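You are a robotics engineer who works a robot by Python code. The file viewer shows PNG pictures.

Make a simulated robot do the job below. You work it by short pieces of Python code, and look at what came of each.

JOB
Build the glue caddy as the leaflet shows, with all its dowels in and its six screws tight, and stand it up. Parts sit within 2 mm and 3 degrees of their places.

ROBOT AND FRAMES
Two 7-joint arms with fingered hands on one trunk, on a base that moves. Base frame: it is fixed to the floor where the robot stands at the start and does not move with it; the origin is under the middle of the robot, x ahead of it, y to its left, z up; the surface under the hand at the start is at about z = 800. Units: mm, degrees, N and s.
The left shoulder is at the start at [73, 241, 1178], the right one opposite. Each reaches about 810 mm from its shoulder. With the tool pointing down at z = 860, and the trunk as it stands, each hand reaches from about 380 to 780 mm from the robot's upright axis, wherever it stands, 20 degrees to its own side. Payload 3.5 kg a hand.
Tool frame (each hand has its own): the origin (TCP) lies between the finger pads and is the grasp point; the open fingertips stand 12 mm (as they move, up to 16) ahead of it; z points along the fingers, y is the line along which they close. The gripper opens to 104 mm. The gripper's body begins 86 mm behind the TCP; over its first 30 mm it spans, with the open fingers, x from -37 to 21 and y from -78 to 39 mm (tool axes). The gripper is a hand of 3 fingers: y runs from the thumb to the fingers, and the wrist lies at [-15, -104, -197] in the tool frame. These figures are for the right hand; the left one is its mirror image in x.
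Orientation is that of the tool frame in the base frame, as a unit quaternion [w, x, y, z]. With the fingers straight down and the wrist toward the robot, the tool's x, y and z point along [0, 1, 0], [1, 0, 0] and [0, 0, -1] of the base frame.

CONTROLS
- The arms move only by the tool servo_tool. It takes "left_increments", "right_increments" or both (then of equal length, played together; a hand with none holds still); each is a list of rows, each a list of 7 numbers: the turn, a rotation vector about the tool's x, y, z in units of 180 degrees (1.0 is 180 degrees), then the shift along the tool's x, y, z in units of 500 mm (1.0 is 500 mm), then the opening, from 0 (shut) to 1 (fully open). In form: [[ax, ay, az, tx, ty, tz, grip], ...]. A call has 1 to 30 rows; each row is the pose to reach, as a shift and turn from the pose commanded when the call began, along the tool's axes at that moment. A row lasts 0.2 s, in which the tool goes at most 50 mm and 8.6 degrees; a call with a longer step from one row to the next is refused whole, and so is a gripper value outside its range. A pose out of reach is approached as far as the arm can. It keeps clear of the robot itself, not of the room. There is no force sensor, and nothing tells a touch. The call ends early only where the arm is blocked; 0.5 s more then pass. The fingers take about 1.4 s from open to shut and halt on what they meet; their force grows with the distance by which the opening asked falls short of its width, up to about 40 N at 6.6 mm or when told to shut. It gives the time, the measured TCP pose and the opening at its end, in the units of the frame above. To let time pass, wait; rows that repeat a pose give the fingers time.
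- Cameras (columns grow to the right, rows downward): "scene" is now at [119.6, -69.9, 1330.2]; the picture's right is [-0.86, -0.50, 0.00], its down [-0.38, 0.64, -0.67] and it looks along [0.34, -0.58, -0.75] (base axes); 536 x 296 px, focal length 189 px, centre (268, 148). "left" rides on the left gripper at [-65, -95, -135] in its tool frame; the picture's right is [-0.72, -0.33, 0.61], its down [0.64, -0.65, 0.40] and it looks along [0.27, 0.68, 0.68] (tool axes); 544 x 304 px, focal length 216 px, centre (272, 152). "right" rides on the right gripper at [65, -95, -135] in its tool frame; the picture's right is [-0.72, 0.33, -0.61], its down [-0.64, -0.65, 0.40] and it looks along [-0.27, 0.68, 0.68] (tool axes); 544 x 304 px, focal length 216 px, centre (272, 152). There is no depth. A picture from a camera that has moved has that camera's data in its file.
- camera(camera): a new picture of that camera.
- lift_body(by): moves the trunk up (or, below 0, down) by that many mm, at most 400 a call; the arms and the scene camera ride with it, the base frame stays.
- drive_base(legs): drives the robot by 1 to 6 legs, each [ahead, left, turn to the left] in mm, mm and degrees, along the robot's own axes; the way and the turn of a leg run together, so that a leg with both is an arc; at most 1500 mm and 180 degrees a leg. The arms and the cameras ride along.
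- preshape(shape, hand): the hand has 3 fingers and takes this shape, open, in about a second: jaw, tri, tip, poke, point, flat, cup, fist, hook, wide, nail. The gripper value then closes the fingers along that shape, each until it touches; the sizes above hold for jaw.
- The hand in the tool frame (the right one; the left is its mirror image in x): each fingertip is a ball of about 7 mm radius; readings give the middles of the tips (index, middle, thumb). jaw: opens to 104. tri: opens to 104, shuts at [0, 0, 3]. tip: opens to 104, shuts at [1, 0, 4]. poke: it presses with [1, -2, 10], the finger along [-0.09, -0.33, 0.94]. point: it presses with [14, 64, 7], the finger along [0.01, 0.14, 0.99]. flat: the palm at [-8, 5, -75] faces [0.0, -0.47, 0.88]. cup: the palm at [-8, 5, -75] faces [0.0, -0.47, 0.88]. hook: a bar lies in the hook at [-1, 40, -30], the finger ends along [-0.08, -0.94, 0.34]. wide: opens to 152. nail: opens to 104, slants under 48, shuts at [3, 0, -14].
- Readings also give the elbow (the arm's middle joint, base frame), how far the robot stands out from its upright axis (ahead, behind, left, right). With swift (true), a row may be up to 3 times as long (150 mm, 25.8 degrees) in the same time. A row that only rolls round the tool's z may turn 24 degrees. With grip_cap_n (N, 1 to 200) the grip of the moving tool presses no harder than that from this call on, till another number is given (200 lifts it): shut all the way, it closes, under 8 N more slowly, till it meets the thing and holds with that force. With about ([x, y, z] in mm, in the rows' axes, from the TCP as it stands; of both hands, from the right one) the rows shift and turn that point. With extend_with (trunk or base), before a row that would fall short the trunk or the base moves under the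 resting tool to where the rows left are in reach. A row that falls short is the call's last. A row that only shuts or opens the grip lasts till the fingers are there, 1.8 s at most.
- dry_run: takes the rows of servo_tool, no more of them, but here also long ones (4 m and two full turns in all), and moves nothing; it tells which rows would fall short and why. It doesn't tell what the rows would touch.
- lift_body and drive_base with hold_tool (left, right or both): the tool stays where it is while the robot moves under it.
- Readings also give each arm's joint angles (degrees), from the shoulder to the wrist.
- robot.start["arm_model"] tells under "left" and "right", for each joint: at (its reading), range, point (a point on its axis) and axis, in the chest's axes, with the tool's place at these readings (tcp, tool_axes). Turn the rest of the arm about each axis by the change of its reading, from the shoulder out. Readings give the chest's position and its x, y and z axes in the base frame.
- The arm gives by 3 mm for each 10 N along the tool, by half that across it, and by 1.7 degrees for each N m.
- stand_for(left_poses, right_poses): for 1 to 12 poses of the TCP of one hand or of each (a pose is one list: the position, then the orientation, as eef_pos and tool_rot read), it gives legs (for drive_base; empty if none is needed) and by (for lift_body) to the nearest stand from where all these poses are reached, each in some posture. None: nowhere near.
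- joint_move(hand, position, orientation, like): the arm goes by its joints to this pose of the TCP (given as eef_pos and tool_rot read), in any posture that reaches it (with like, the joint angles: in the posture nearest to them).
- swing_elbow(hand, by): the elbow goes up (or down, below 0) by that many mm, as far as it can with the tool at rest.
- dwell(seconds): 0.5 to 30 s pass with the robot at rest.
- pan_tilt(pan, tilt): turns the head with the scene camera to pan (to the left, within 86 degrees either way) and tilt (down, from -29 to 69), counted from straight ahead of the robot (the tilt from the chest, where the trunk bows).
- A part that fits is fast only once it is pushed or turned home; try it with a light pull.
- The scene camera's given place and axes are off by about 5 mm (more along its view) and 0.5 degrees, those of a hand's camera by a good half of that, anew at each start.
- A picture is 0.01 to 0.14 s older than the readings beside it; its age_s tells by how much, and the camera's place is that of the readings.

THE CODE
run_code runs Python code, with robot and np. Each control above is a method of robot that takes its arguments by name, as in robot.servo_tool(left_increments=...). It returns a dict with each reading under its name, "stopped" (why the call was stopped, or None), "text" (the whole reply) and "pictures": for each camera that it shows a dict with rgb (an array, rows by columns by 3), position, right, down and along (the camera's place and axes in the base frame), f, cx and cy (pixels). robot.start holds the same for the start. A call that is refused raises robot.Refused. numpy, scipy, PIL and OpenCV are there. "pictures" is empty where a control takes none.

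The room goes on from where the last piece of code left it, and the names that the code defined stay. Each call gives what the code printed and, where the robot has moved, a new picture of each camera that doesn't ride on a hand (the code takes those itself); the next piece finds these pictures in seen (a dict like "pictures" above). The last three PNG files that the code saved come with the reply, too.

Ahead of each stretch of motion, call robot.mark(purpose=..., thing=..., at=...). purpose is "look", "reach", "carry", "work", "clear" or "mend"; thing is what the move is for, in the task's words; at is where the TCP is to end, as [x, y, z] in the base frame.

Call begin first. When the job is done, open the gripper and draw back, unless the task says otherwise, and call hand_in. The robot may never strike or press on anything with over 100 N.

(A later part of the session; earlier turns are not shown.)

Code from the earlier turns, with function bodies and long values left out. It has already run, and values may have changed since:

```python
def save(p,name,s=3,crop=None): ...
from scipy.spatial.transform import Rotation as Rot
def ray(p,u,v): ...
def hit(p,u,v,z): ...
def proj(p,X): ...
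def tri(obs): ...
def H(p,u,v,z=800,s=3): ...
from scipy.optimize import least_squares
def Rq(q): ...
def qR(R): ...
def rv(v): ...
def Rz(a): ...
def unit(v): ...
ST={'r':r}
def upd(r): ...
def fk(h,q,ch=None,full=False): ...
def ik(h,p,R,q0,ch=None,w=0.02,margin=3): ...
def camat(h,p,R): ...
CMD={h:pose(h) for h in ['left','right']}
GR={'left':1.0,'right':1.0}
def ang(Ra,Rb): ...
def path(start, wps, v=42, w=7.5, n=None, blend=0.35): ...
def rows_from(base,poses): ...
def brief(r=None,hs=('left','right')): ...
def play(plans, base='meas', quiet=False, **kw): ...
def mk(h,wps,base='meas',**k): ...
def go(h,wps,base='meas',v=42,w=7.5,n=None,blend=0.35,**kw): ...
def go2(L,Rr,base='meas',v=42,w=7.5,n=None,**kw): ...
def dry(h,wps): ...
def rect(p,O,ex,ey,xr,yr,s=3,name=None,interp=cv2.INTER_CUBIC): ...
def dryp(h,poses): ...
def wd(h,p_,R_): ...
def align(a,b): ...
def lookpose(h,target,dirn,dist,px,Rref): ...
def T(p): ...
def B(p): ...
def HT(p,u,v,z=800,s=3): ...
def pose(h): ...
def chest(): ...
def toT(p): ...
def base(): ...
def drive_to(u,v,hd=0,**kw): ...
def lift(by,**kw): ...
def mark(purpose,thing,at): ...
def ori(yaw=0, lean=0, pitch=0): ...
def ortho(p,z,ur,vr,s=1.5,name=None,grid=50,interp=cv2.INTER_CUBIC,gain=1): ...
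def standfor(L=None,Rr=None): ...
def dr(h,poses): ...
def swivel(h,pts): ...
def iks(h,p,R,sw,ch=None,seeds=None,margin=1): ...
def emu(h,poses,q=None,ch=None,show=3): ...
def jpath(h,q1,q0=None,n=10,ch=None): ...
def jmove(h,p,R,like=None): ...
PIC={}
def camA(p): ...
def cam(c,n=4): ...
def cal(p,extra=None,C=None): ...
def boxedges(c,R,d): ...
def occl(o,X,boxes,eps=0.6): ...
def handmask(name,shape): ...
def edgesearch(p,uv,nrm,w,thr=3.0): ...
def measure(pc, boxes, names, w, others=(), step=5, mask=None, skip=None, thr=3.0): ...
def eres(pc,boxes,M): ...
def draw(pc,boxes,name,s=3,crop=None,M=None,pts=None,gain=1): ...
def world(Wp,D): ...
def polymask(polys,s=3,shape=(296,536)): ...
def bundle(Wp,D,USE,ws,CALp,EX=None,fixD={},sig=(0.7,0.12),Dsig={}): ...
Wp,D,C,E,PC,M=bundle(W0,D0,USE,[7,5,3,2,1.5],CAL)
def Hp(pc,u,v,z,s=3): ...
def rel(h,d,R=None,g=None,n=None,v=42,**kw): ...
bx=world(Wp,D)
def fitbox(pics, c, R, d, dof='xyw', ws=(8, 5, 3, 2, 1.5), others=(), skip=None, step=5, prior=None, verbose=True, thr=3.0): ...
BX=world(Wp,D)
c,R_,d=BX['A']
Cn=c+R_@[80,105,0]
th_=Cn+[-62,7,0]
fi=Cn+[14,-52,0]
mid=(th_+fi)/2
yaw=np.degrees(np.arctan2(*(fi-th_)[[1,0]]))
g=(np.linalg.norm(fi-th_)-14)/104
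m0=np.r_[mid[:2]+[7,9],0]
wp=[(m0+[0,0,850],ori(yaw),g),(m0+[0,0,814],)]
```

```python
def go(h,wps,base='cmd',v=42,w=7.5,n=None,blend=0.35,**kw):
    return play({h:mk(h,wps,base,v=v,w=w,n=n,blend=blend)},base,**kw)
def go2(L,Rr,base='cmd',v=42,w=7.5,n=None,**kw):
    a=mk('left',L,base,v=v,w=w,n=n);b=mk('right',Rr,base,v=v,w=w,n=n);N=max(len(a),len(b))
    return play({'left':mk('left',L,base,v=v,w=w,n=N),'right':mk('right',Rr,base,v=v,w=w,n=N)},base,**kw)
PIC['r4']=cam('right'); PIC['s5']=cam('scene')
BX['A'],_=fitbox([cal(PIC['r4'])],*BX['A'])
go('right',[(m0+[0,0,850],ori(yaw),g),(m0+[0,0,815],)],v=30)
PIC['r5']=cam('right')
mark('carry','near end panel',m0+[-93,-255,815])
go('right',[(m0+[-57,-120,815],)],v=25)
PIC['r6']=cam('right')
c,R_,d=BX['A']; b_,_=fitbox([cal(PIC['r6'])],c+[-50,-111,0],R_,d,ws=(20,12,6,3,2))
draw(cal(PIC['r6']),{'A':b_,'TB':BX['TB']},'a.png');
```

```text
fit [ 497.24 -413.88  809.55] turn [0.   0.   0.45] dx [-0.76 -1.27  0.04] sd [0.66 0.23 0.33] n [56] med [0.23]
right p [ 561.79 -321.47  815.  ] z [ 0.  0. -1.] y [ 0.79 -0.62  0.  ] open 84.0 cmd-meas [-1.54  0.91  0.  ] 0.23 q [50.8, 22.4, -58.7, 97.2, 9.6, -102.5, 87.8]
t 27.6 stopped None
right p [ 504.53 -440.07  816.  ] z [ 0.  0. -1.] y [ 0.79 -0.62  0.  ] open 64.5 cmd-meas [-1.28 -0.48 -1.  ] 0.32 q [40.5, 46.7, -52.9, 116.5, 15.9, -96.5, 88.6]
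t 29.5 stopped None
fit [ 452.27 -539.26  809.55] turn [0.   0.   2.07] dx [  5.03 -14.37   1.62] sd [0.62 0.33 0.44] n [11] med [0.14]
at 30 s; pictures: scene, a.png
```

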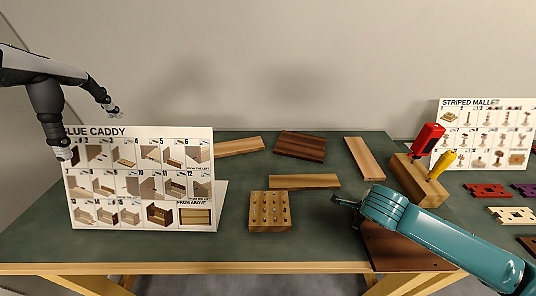

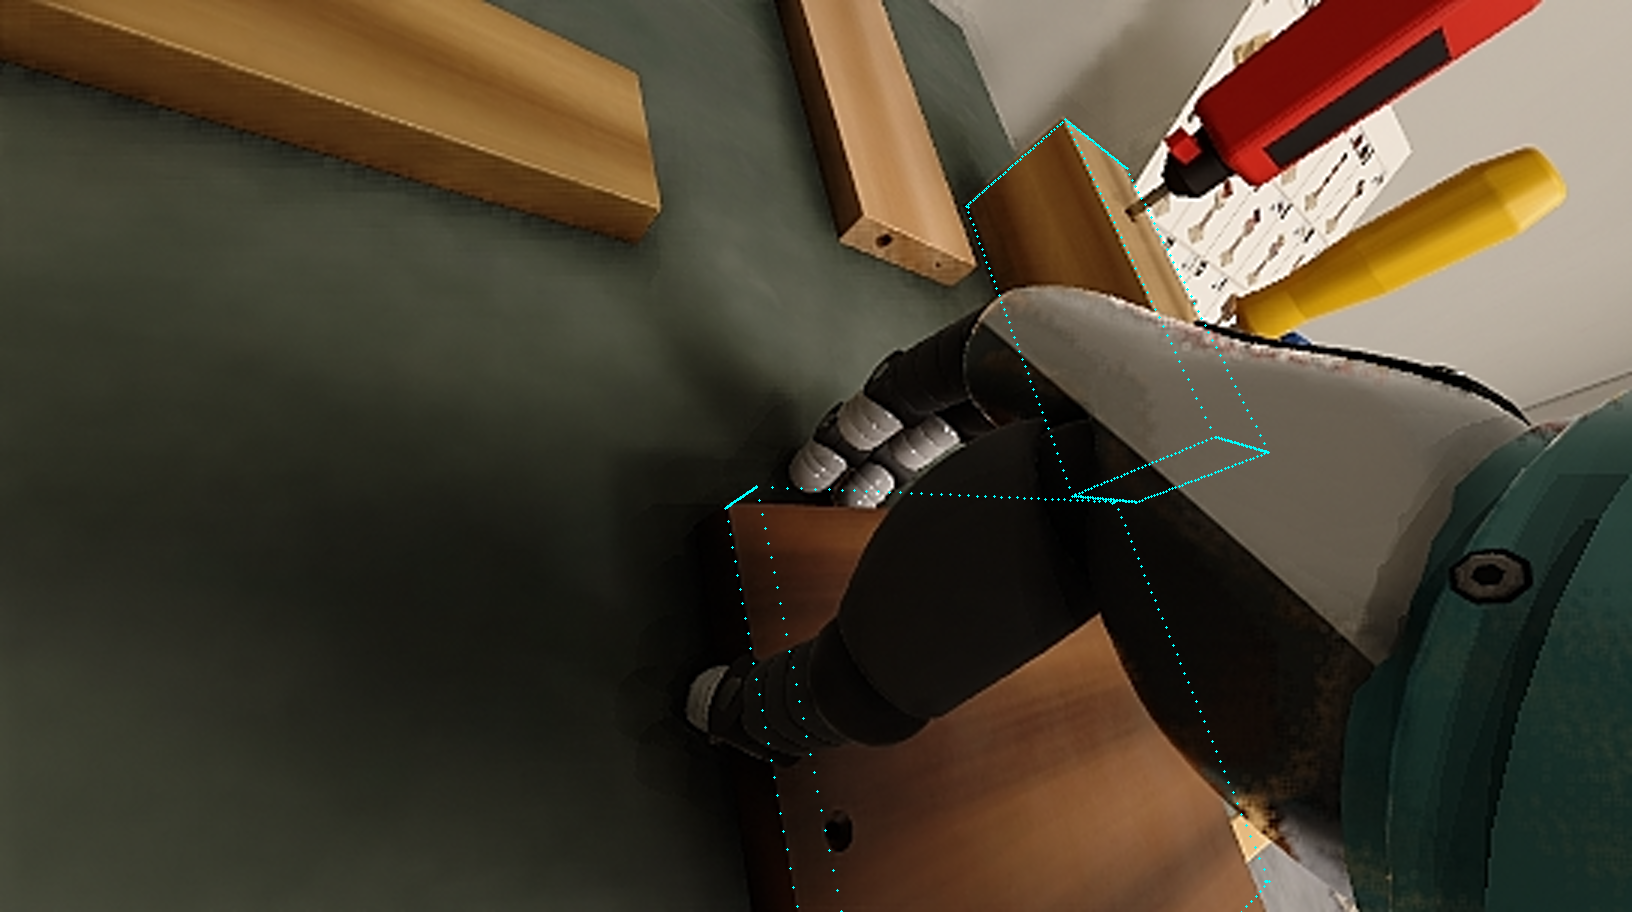

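```python
print(GR,ST['r']['right_fingertips'],ST['r']['right_opening'])
pc=cal(PIC['r6']); ZT=801.5
print(Hp(pc,730,506,ZT+16),Hp(pc,880,508,ZT+16),Hp(pc,793,905,ZT+16),Hp(pc,838,832,ZT+16),Hp(pc,1228,810,ZT+16),Hp(pc,1270,905,ZT+16))
PIC['s6']=cam('scene')
ortho(cal(PIC['s6']),ZT+16,(300,700),(-800,-350),2.5,'a.png');
save(PIC['r5'],'b.png'); save(PIC['r6'],'c.png',7,(370,0,544,125))
```

```text
{'left': 1.0, 'right': 0.7905125451275956} [[6.5, 37.0, 3.7], [-11.1, 39.9, 4.6], [1.2, -37.7, 4.7]] 64.5
[ 522.49 -421.85  817.5 ] [ 524.75 -477.92  817.5 ] [ 433.11 -422.65  817.5 ] [ 443.08 -438.    817.5 ] [ 403.54 -636.77  817.5 ] [ 369.51 -641.4   817.5 ]
at 30 s; pictures: a.png, b.png, c.png
```

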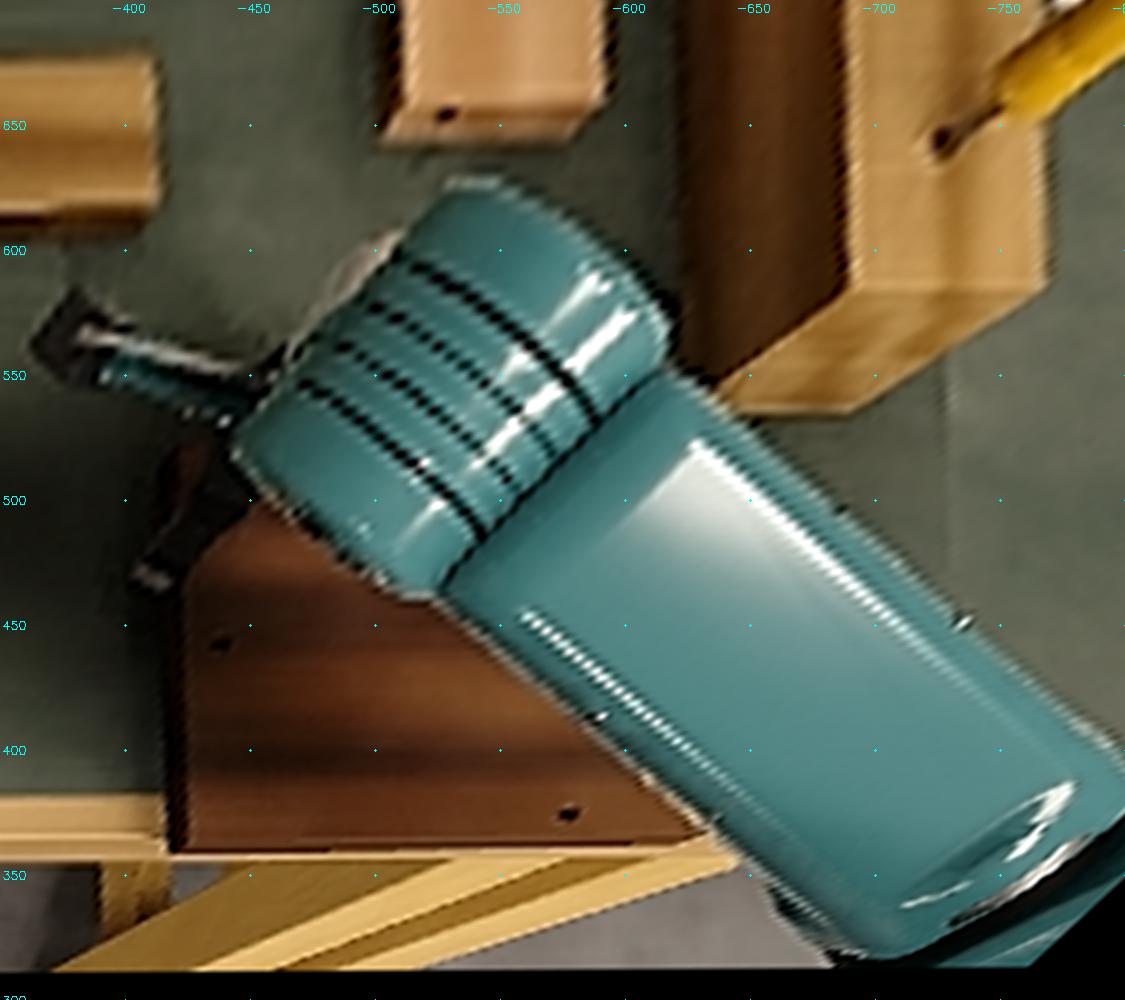

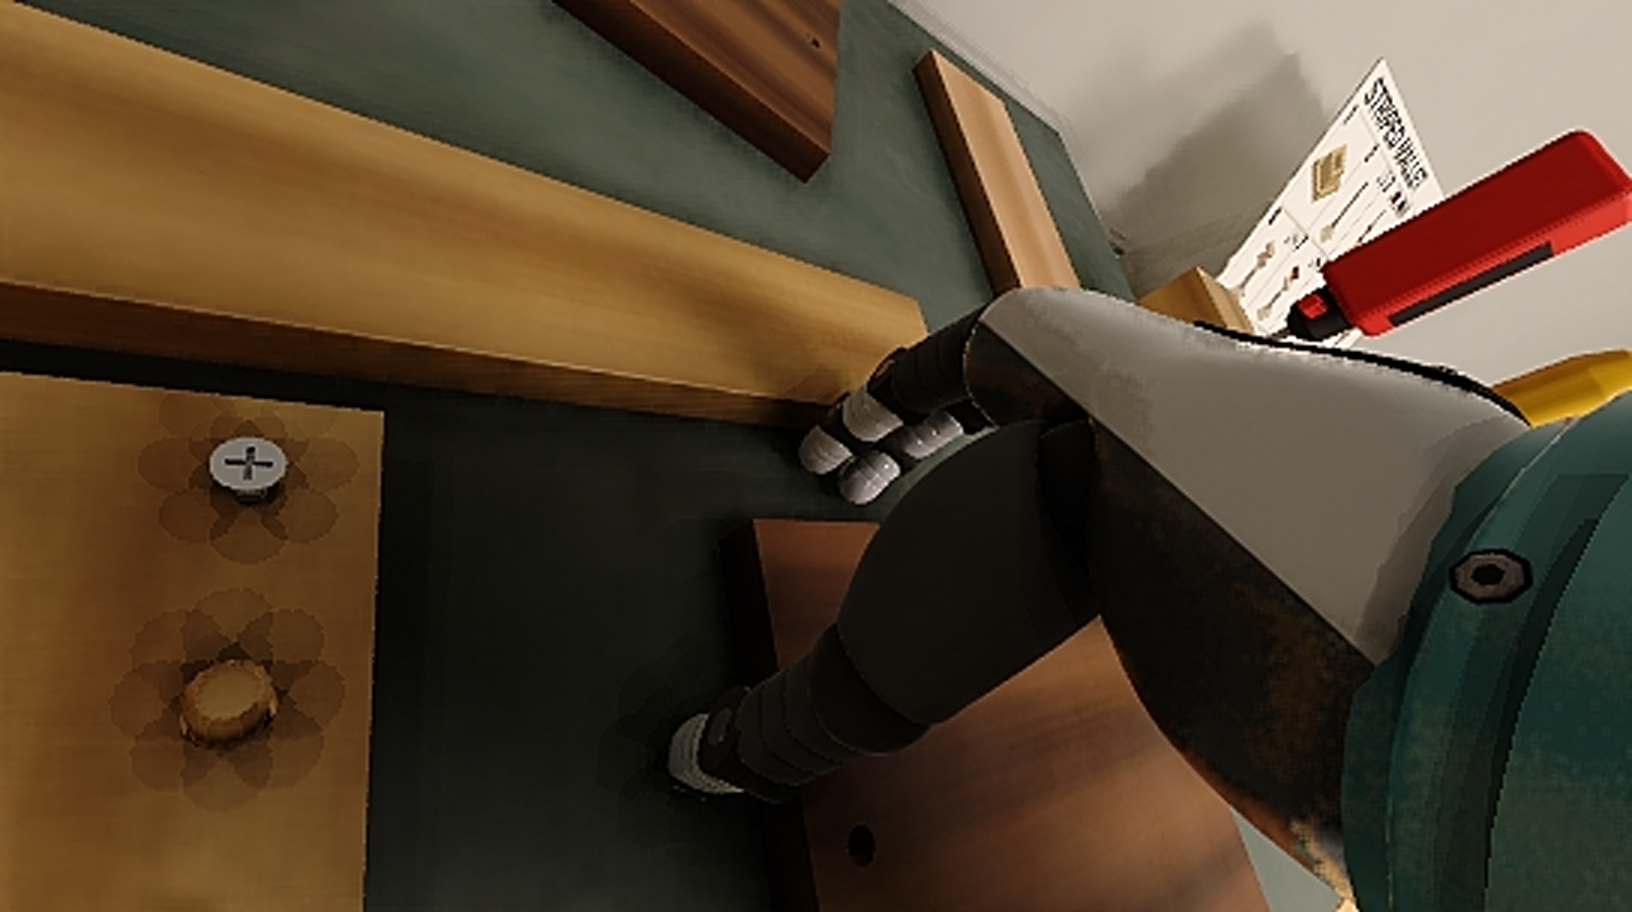

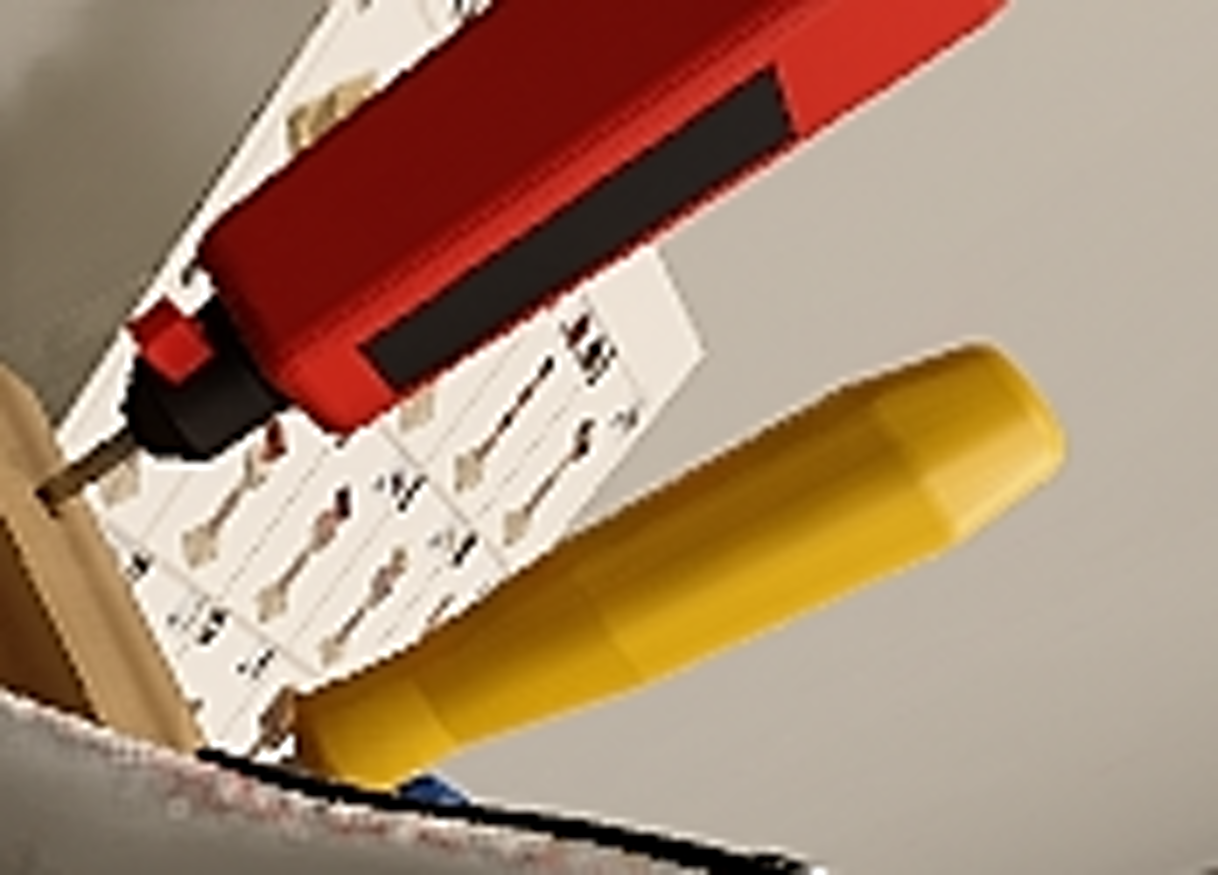

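```python
rel('right',[-31,-130,0],g=0.63,v=28,grip_cap_n=3)
PIC['r7']=cam('right'); pc=cal(PIC['r7'])
mark('clear','near end panel',[560,-400,900])
go('right',[(CMD['right'][0]+[6,12,25],None,0.75),([540,-450,900],ori(-15),0.8)])
PIC['s7']=cam('scene');PIC['r8']=cam('right')
ortho(cal(PIC['s7']),ZT+16,(300,700),(-850,-400),2.5,'a.png');
draw(pc,{'A':(np.array([413,-658,ZT+8]),Rz(1),(160,210,16))},'b.png');save(PIC['r8'],'c.png')
```

```text
right p [ 472.89 -570.69  816.  ] z [ 0.  0. -1.] y [ 0.79 -0.62  0.  ] open 65.9 cmd-meas [-0.64  0.14 -1.  ] 0.2 q [30.1, 71.2, -46.4, 117.8, 25.3, -74.6, 88.5]
t 31.3 stopped None
right p [ 539.93 -448.54  900.7 ] z [-0.    0.01 -1.  ] y [ 0.97 -0.26 -0.  ] open 81.9 cmd-meas [ 0.07 -1.46 -0.7 ] 0.34 q [49.4, 54.7, -46.2, 117.9, 34.0, -85.6, 62.9]
t 32.9 stopped None
at 33 s; pictures: scene, a.png, b.png, c.png
```

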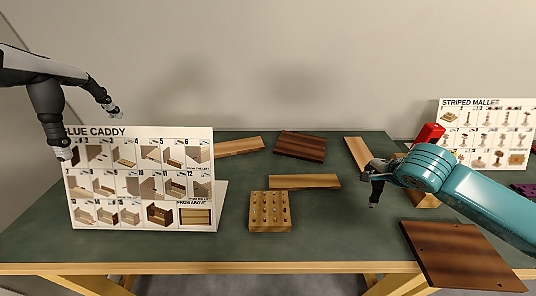

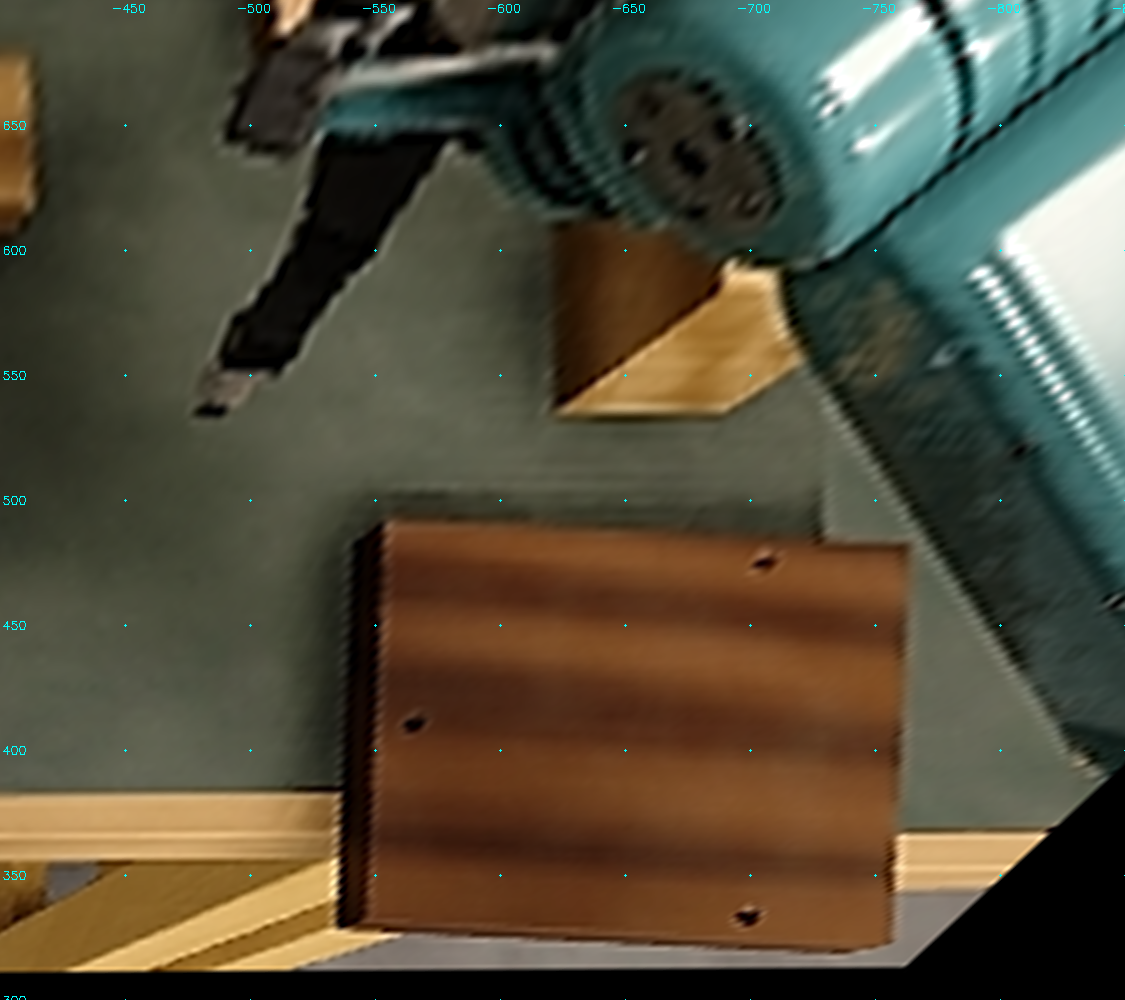

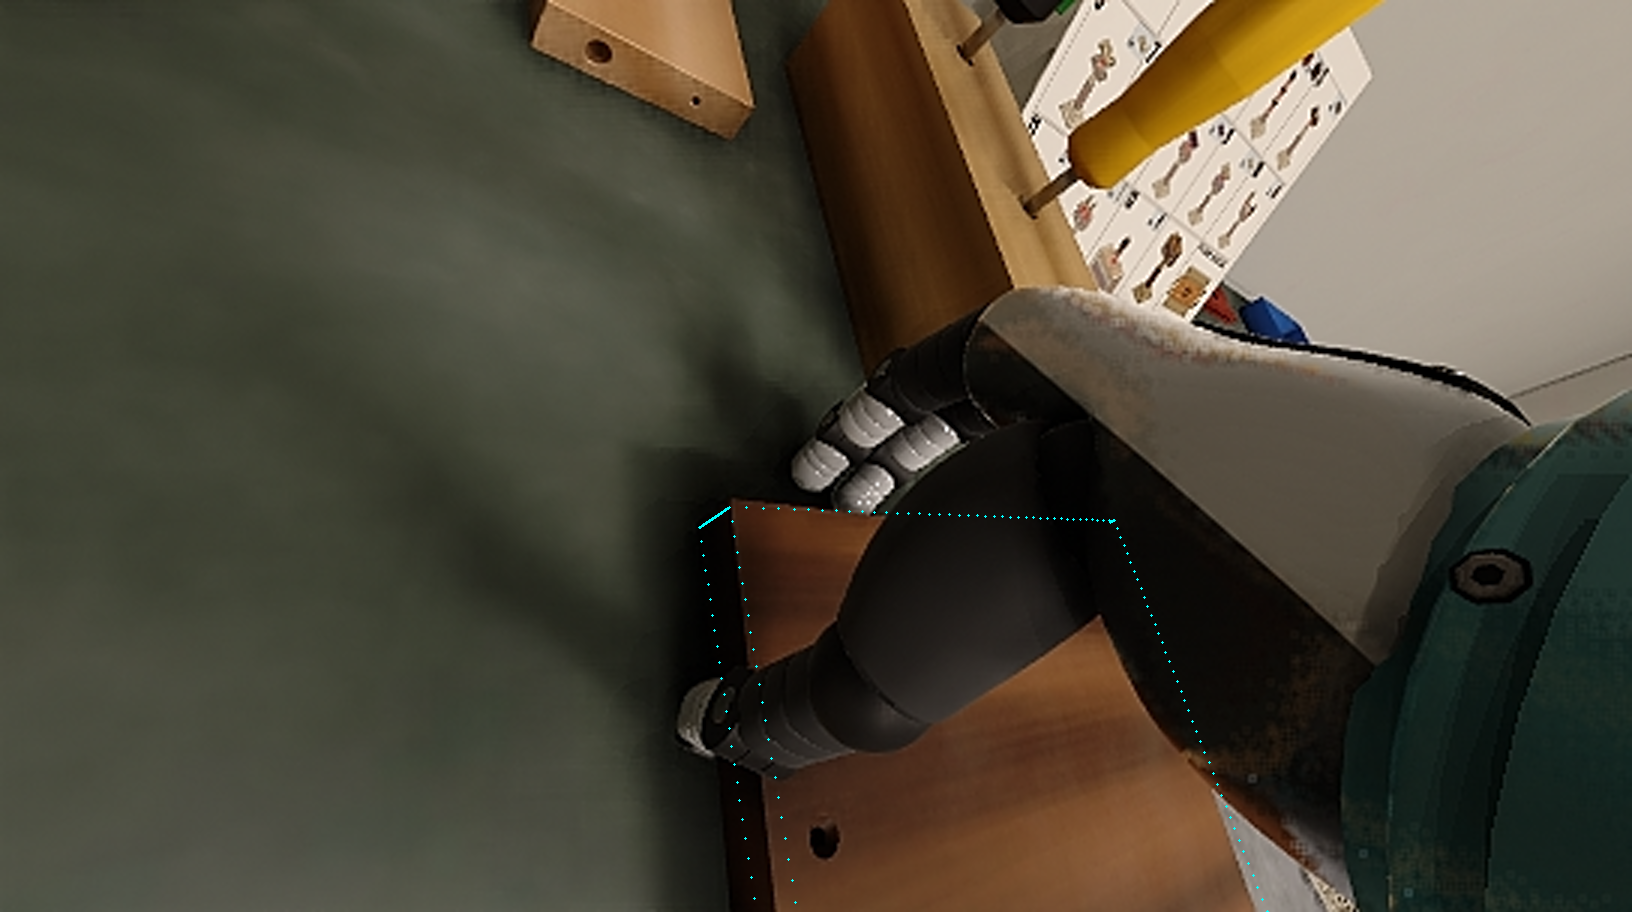

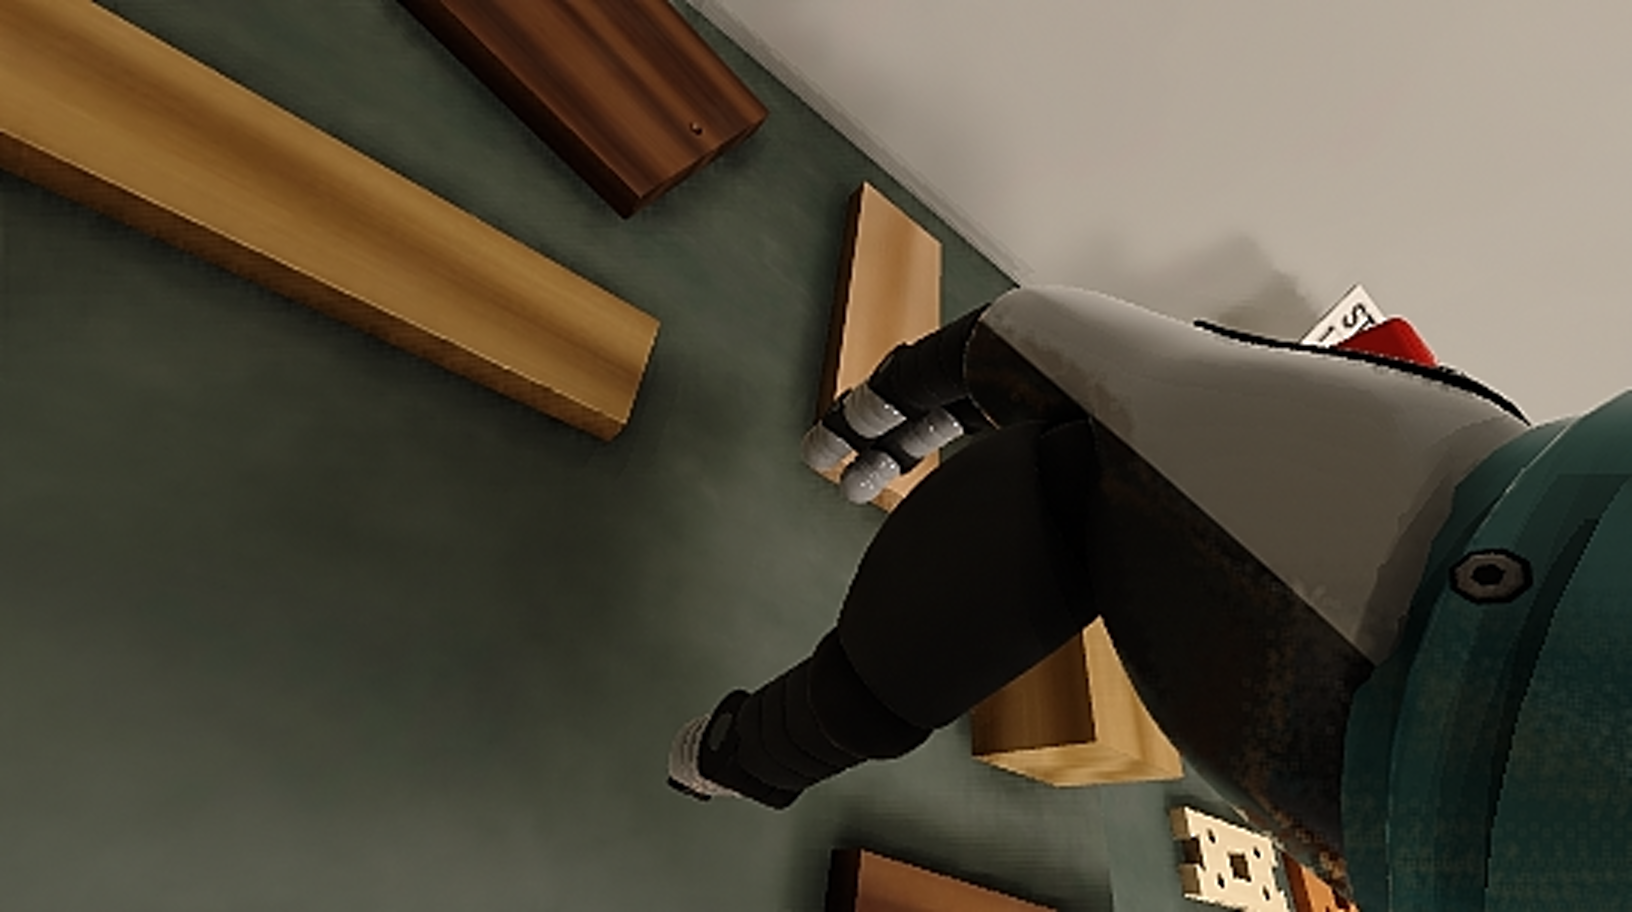

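```python
BX['A'],_=fitbox([cal(PIC['s7'])],np.array([406,-655,ZT+8]),Rz(-2.5),(160,210,16),ws=(3,2,1.5))
mark('look','table edge',pose('right')[0])
upd(robot.pan_tilt(pan=0,tilt=58))
PIC['s8']=cam('scene'); save(PIC['s8'],'a.png')
pc=cal(PIC['s8']); print(pc['position'],chest())
for z in (200,300,400,600,800): print(z,hit(PC['S1'],805/3,833/3,z))
```

```text
fit [ 406.23 -654.81  809.5 ] turn [ 0.   0.  -3.1] dx [ 0.23  0.19 -0.6 ] sd [0.39 0.45 0.3 ] n [88] med [0.24]
[ 181.74 -160.05 1315.58] (array([  79.74, -158.48, 1184.6 ]), array([[ 0.99, -0.  ,  0.15],
       [ 0.  ,  1.  ,  0.  ],
       [-0.15,  0.  ,  0.99]]))
200 [218.87  64.35 200.  ]
300 [213.16  63.13 300.  ]
400 [207.44  61.92 400.  ]
600 [196.01  59.48 600.  ]
800 [184.58  57.04 800.  ]
at 34 s; pictures: scene, a.png
```

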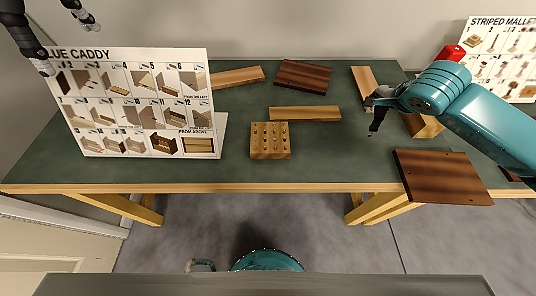

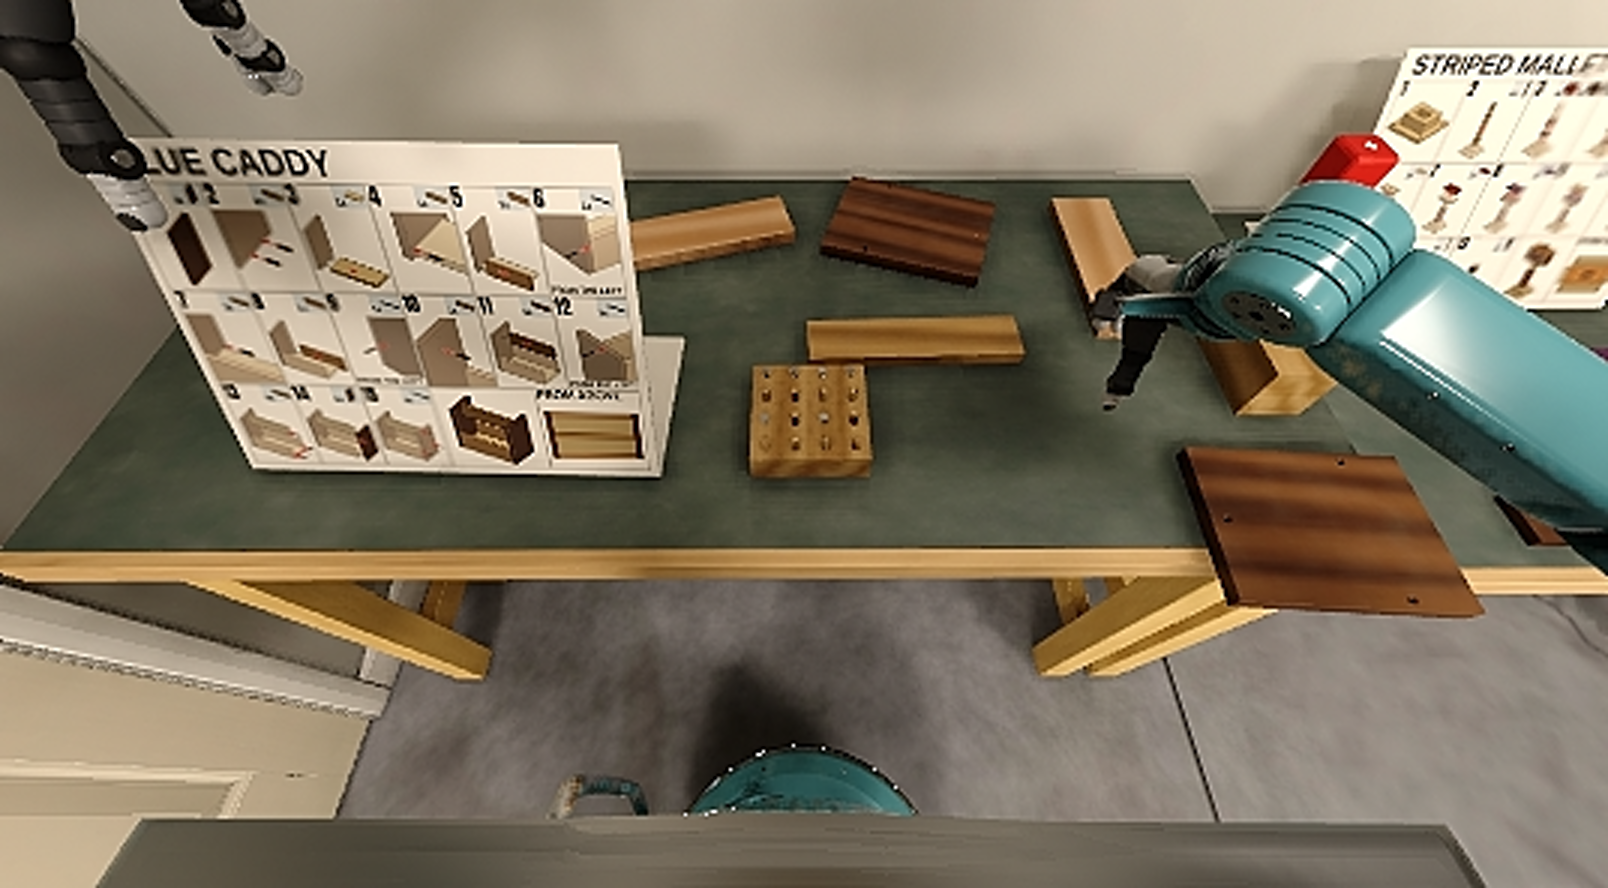

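```python
mark('reach','handle rail',[645,-340,815])
drive_to(135,-160)
PIC['r9']=cam('right'); PIC['s9']=cam('scene')
BX['H'],_=fitbox([cal(PIC['r9']),cal(PIC['s9'])],*BX['H'],ws=(4,2,1.5))
c,R_,d=BX['H']; gp=c+R_@[0,-52,0]
Q=emu('right',mk('right',[([gp[0],gp[1],860],ori(2.4),0.78),([gp[0],gp[1],815],),([gp[0],gp[1],850],),([710,-117,850],),([710,-117,815],)]))
dryp('right',mk('right',[([gp[0],gp[1],860],ori(2.4),0.78),([gp[0],gp[1],815],),([gp[0],gp[1],850],),([710,-117,850],),([710,-117,815],)]))
brief()
save(PIC['r9'],'a.png')
```

```text
base T (array([ 128.85, -160.54,    0.  ]), 0.0) stopped None
fit [ 643.05 -287.44  809.55] turn [0.   0.   2.34] dx [-0.19  0.33 -0.02] sd [0.12 0.23 0.11] n [118, 57] med [0.1, 0.21]
0 [ 644. -434.  894.] [ 49.  52. -48. 118.  33. -85.  62.] err 0.0 elbow [ 349. -628. 1043.] sw 67
3 [ 645. -339.  843.] [ 49.  41. -56. 113.  26. -79.  56.] err 0.0 elbow [ 375. -581. 1007.] sw 62
6 [ 660. -288.  850.] [ 53.  31. -59. 107.  23. -83.  57.] err 0.0 elbow [ 404. -537.  999.] sw 58
9 [ 693. -175.  850.] [ 60.  10. -63.  88.  18. -84.  59.] err 0.0 elbow [ 446. -431. 1003.] sw 52
12 [ 710. -117.  815.] [ 61.  -2. -66.  69.  15. -75.  60.] err 0.0 elbow [ 449. -368. 1008.] sw 50
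every row is in reach
right fingertips at the last pose, as now bent (base frame): [[663.0, -379.0, 811.0], [658.0, -395.0, 811.0], [569.0, -353.0, 812.0]]
left p [ 561.57  128.66 1160.4 ] z [ 0.  0. -1.] y [1. 0. 0.] open 98.0 cmd-meas [0. 0. 0.] 0.0 q [123.4, 70.5, -79.2, 125.7, 86.3, -92.1, 54.8]
right p [ 643.66 -454.36  900.7 ] z [ 0.    0.01 -1.  ] y [ 0.96 -0.26  0.  ] open 81.9 cmd-meas [0. 0. 0.] 0.0 q [49.4, 54.7, -46.1, 118.0, 34.0, -85.5, 63.0]
t 35.8 stopped None
at 36 s; pictures: scene, a.png
```

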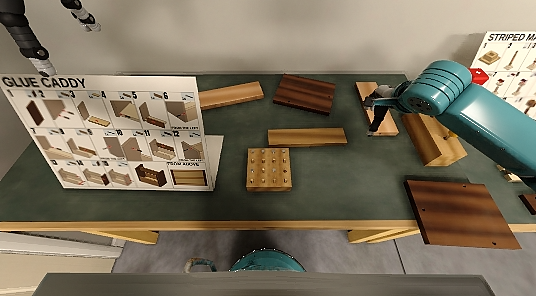

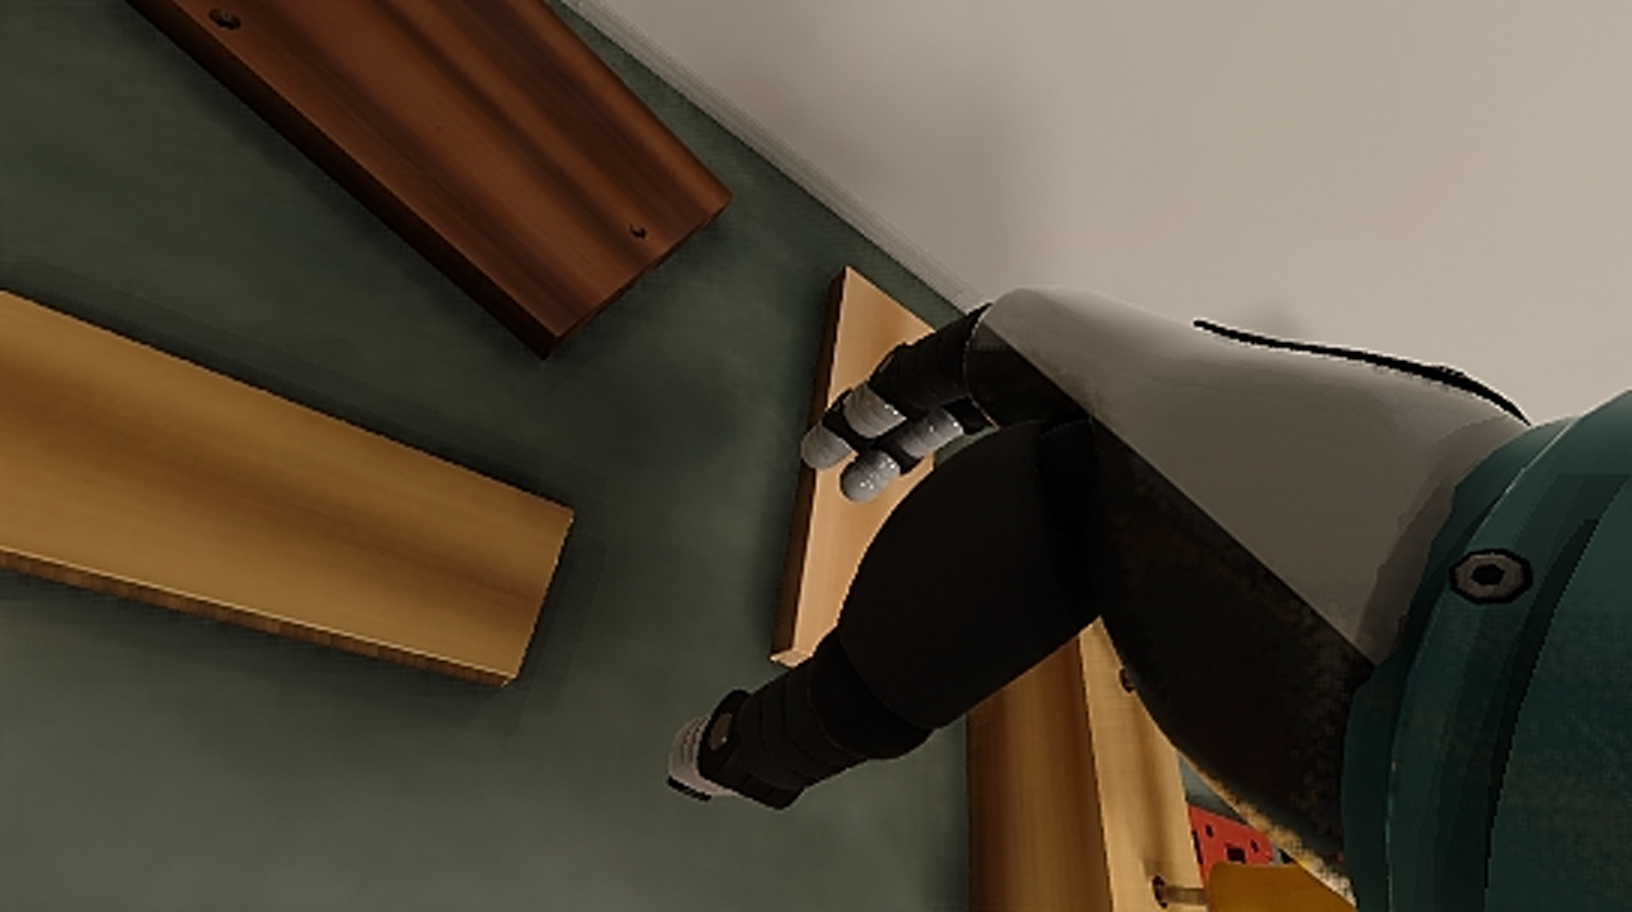

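```python
def grip(h,g,cap=None,n=1,**kw):
    p,R=CMD[h]
    if cap is not None: kw['grip_cap_n']=cap
    r=play({h:[(p,R,g)]*n},'cmd',**kw); print('tips',r[h+'_fingertips']); return r
go('right',[([gp[0],gp[1],865],ori(2.4),0.78),([gp[0],gp[1],814.5],)],v=35)
grip('right',0.0,cap=30)
mark('carry','handle rail',[710,-117,815])
go('right',[([gp[0]+3,gp[1]+3,840],),([695,-260,845],),([710,-117,842],)],v=35)
PIC['r10']=cam('right'); PIC['s10']=cam('scene')
t,R_=CMD['right']
b_,_=fitbox([cal(PIC['r10'])],BX['H'][0]+t-[gp[0],gp[1],814.5],*BX['H'][1:],dof='xyzabw',ws=(8,5,3,2),prior=[5,5,5,5,5,5])
draw(cal(PIC['r10']),{'H':b_,'R2':BX['R2']},'a.png');
```

```text
right p [ 647.73 -338.31  815.7 ] z [-0. -0. -1.] y [ 1.    0.05 -0.  ] open 80.2 cmd-meas [-2.55 -1.09 -1.2 ] 0.35 q [47.0, 39.8, -57.6, 109.6, 23.1, -75.2, 55.9]
t 37.3 stopped None
right p [ 647.5  -338.29  815.6 ] z [-0. -0. -1.] y [ 1.    0.05 -0.  ] open 48.6 cmd-meas [-2.33 -1.1  -1.1 ] 0.35 q [46.9, 39.8, -57.5, 109.6, 23.1, -75.1, 55.9]
t 39.2 stopped None
tips [[4.7, 34.1, 4.0], [-10.5, 33.6, 4.3], [-0.5, -34.2, 2.9]]
right p [ 710.01 -117.48  841.7 ] z [-0.01 -0.01 -1.  ] y [ 1.    0.04 -0.01] open 47.9 cmd-meas [-0.01  0.48  0.3 ] 0.49 q [62.3, -1.8, -63.9, 71.2, 15.4, -79.8, 58.3]
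t 41.3 stopped None
fit [709.93 -73.14 828.91] turn [ 2.83 -5.95  2.83] dx [ 2.06 -8.09 -8.14  2.95 -5.89  0.49] sd [0.22 0.95 0.37 0.62 0.76 0.28] n [85] med [0.73]
at 41 s; pictures: scene, a.png
```

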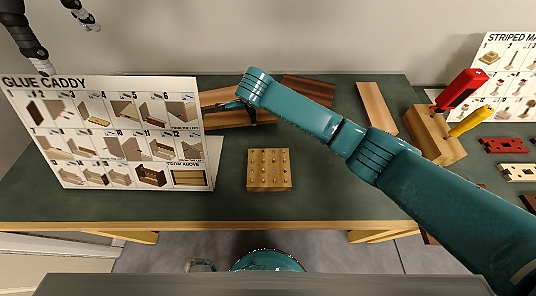

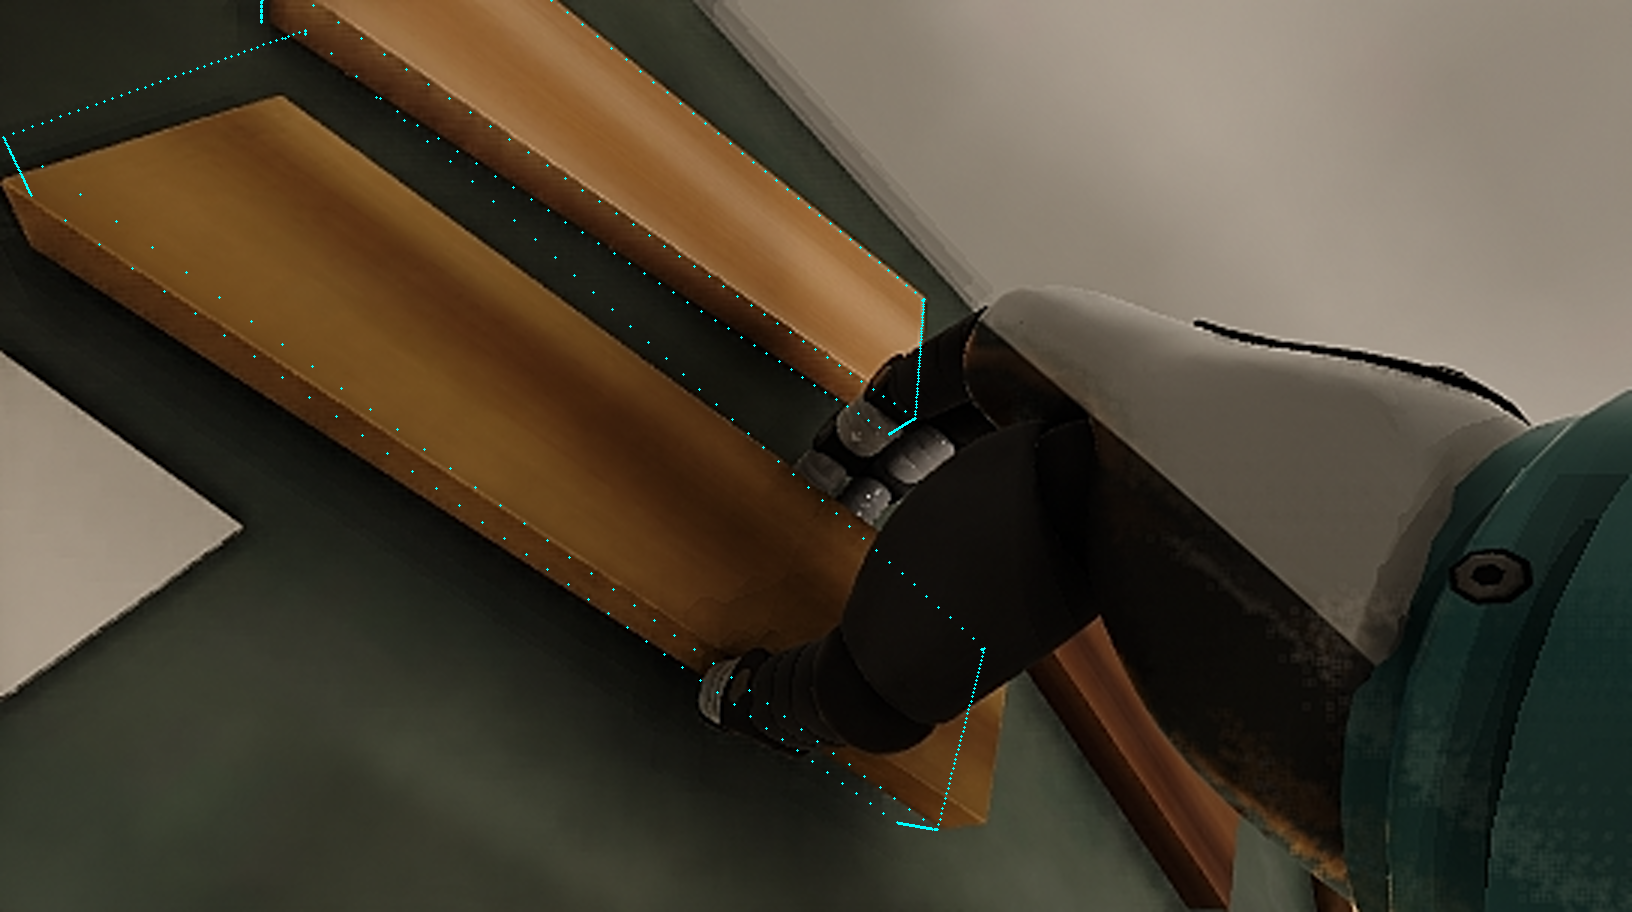

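```python
def fitpts(obs,c,R,d,dof='xyzabw',s=3):
    # obs: (picture, local corner signs or local mm point, u, v)
    idx=['xyzabw'.index(k) for k in dof]
    def un(x):
        f=np.zeros(6);f[idx]=x; return c+f[:3],rv(f[3:])@R
    def f(x):
        cc,RR=un(x); return np.r_[np.concatenate([proj(p,cc+RR@(np.array(l)*np.array(d)/2))-[(u+.5)/s-.5,(v+.5)/s-.5] for p,l,u,v in obs]),x*0.01]
    r_=least_squares(f,np.zeros(len(idx))); print('pts',r_.x,np.abs(r_.fun).max().round(2)); return (*un(r_.x),d)
pc=cal(PIC['r10'])
b_=fitpts([(pc,(-1,1,1),3,180),(pc,(1,1,1),283,96),(pc,(-1,1,-1),30,245),(pc,(-1,-1,1),986,822),(pc,(-1,-1,-1),940,828)],*b_[:2],(60,250,16))
b_,_=fitbox([pc],*b_,dof='xyzabw',ws=(3,2,1.5))
t,R_=pose('right'); print('board in tool',R_.T@(b_[0]-t),R_.T@b_[1], ST['r']['right_fingertips'])
print([ (b_[0]+b_[1]@np.array([sx*30,sy*125,-8]))[2].round(1) for sx in(-1,1) for sy in(-1,1)])
tips=[t+R_@np.array(x) for x in ST['r']['right_fingertips']]; print([b_[1].T@(x-b_[0]) for x in tips])
draw(pc,{'H':b_},'a.png',8,(210,110,350,290),pts=tips,gain=2);
save(PIC['r2'],'b.png',10,(215,120,330,275))
```

```text
pts [ -0.82   5.24  -1.06 -10.14   6.3   -1.08] 0.93
fit [708.44 -68.76 828.74] turn [-6.64  1.09  2.39] dx [-0.67 -0.87  0.88  0.54  0.52  0.25] sd [0.14 0.77 0.22 0.46 0.32 0.2 ] n [177] med [0.15]
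board in tool [48.81  0.67 12.7 ] [[-0.    0.99  0.11]
 [ 1.    0.    0.02]
 [ 0.02  0.11 -0.99]] [[4.7, 34.1, 4.0], [-11.7, 34.5, 4.0], [-0.5, -34.2, 2.9]]
[np.float64(835.8), np.float64(807.0), np.float64(834.6), np.float64(805.8)]
[array([ 33.45, -44.73,   4.32]), array([ 33.91, -61.03,   2.52]), array([-34.84, -50.15,   3.79])]
at 41 s; pictures: a.png, b.png
```

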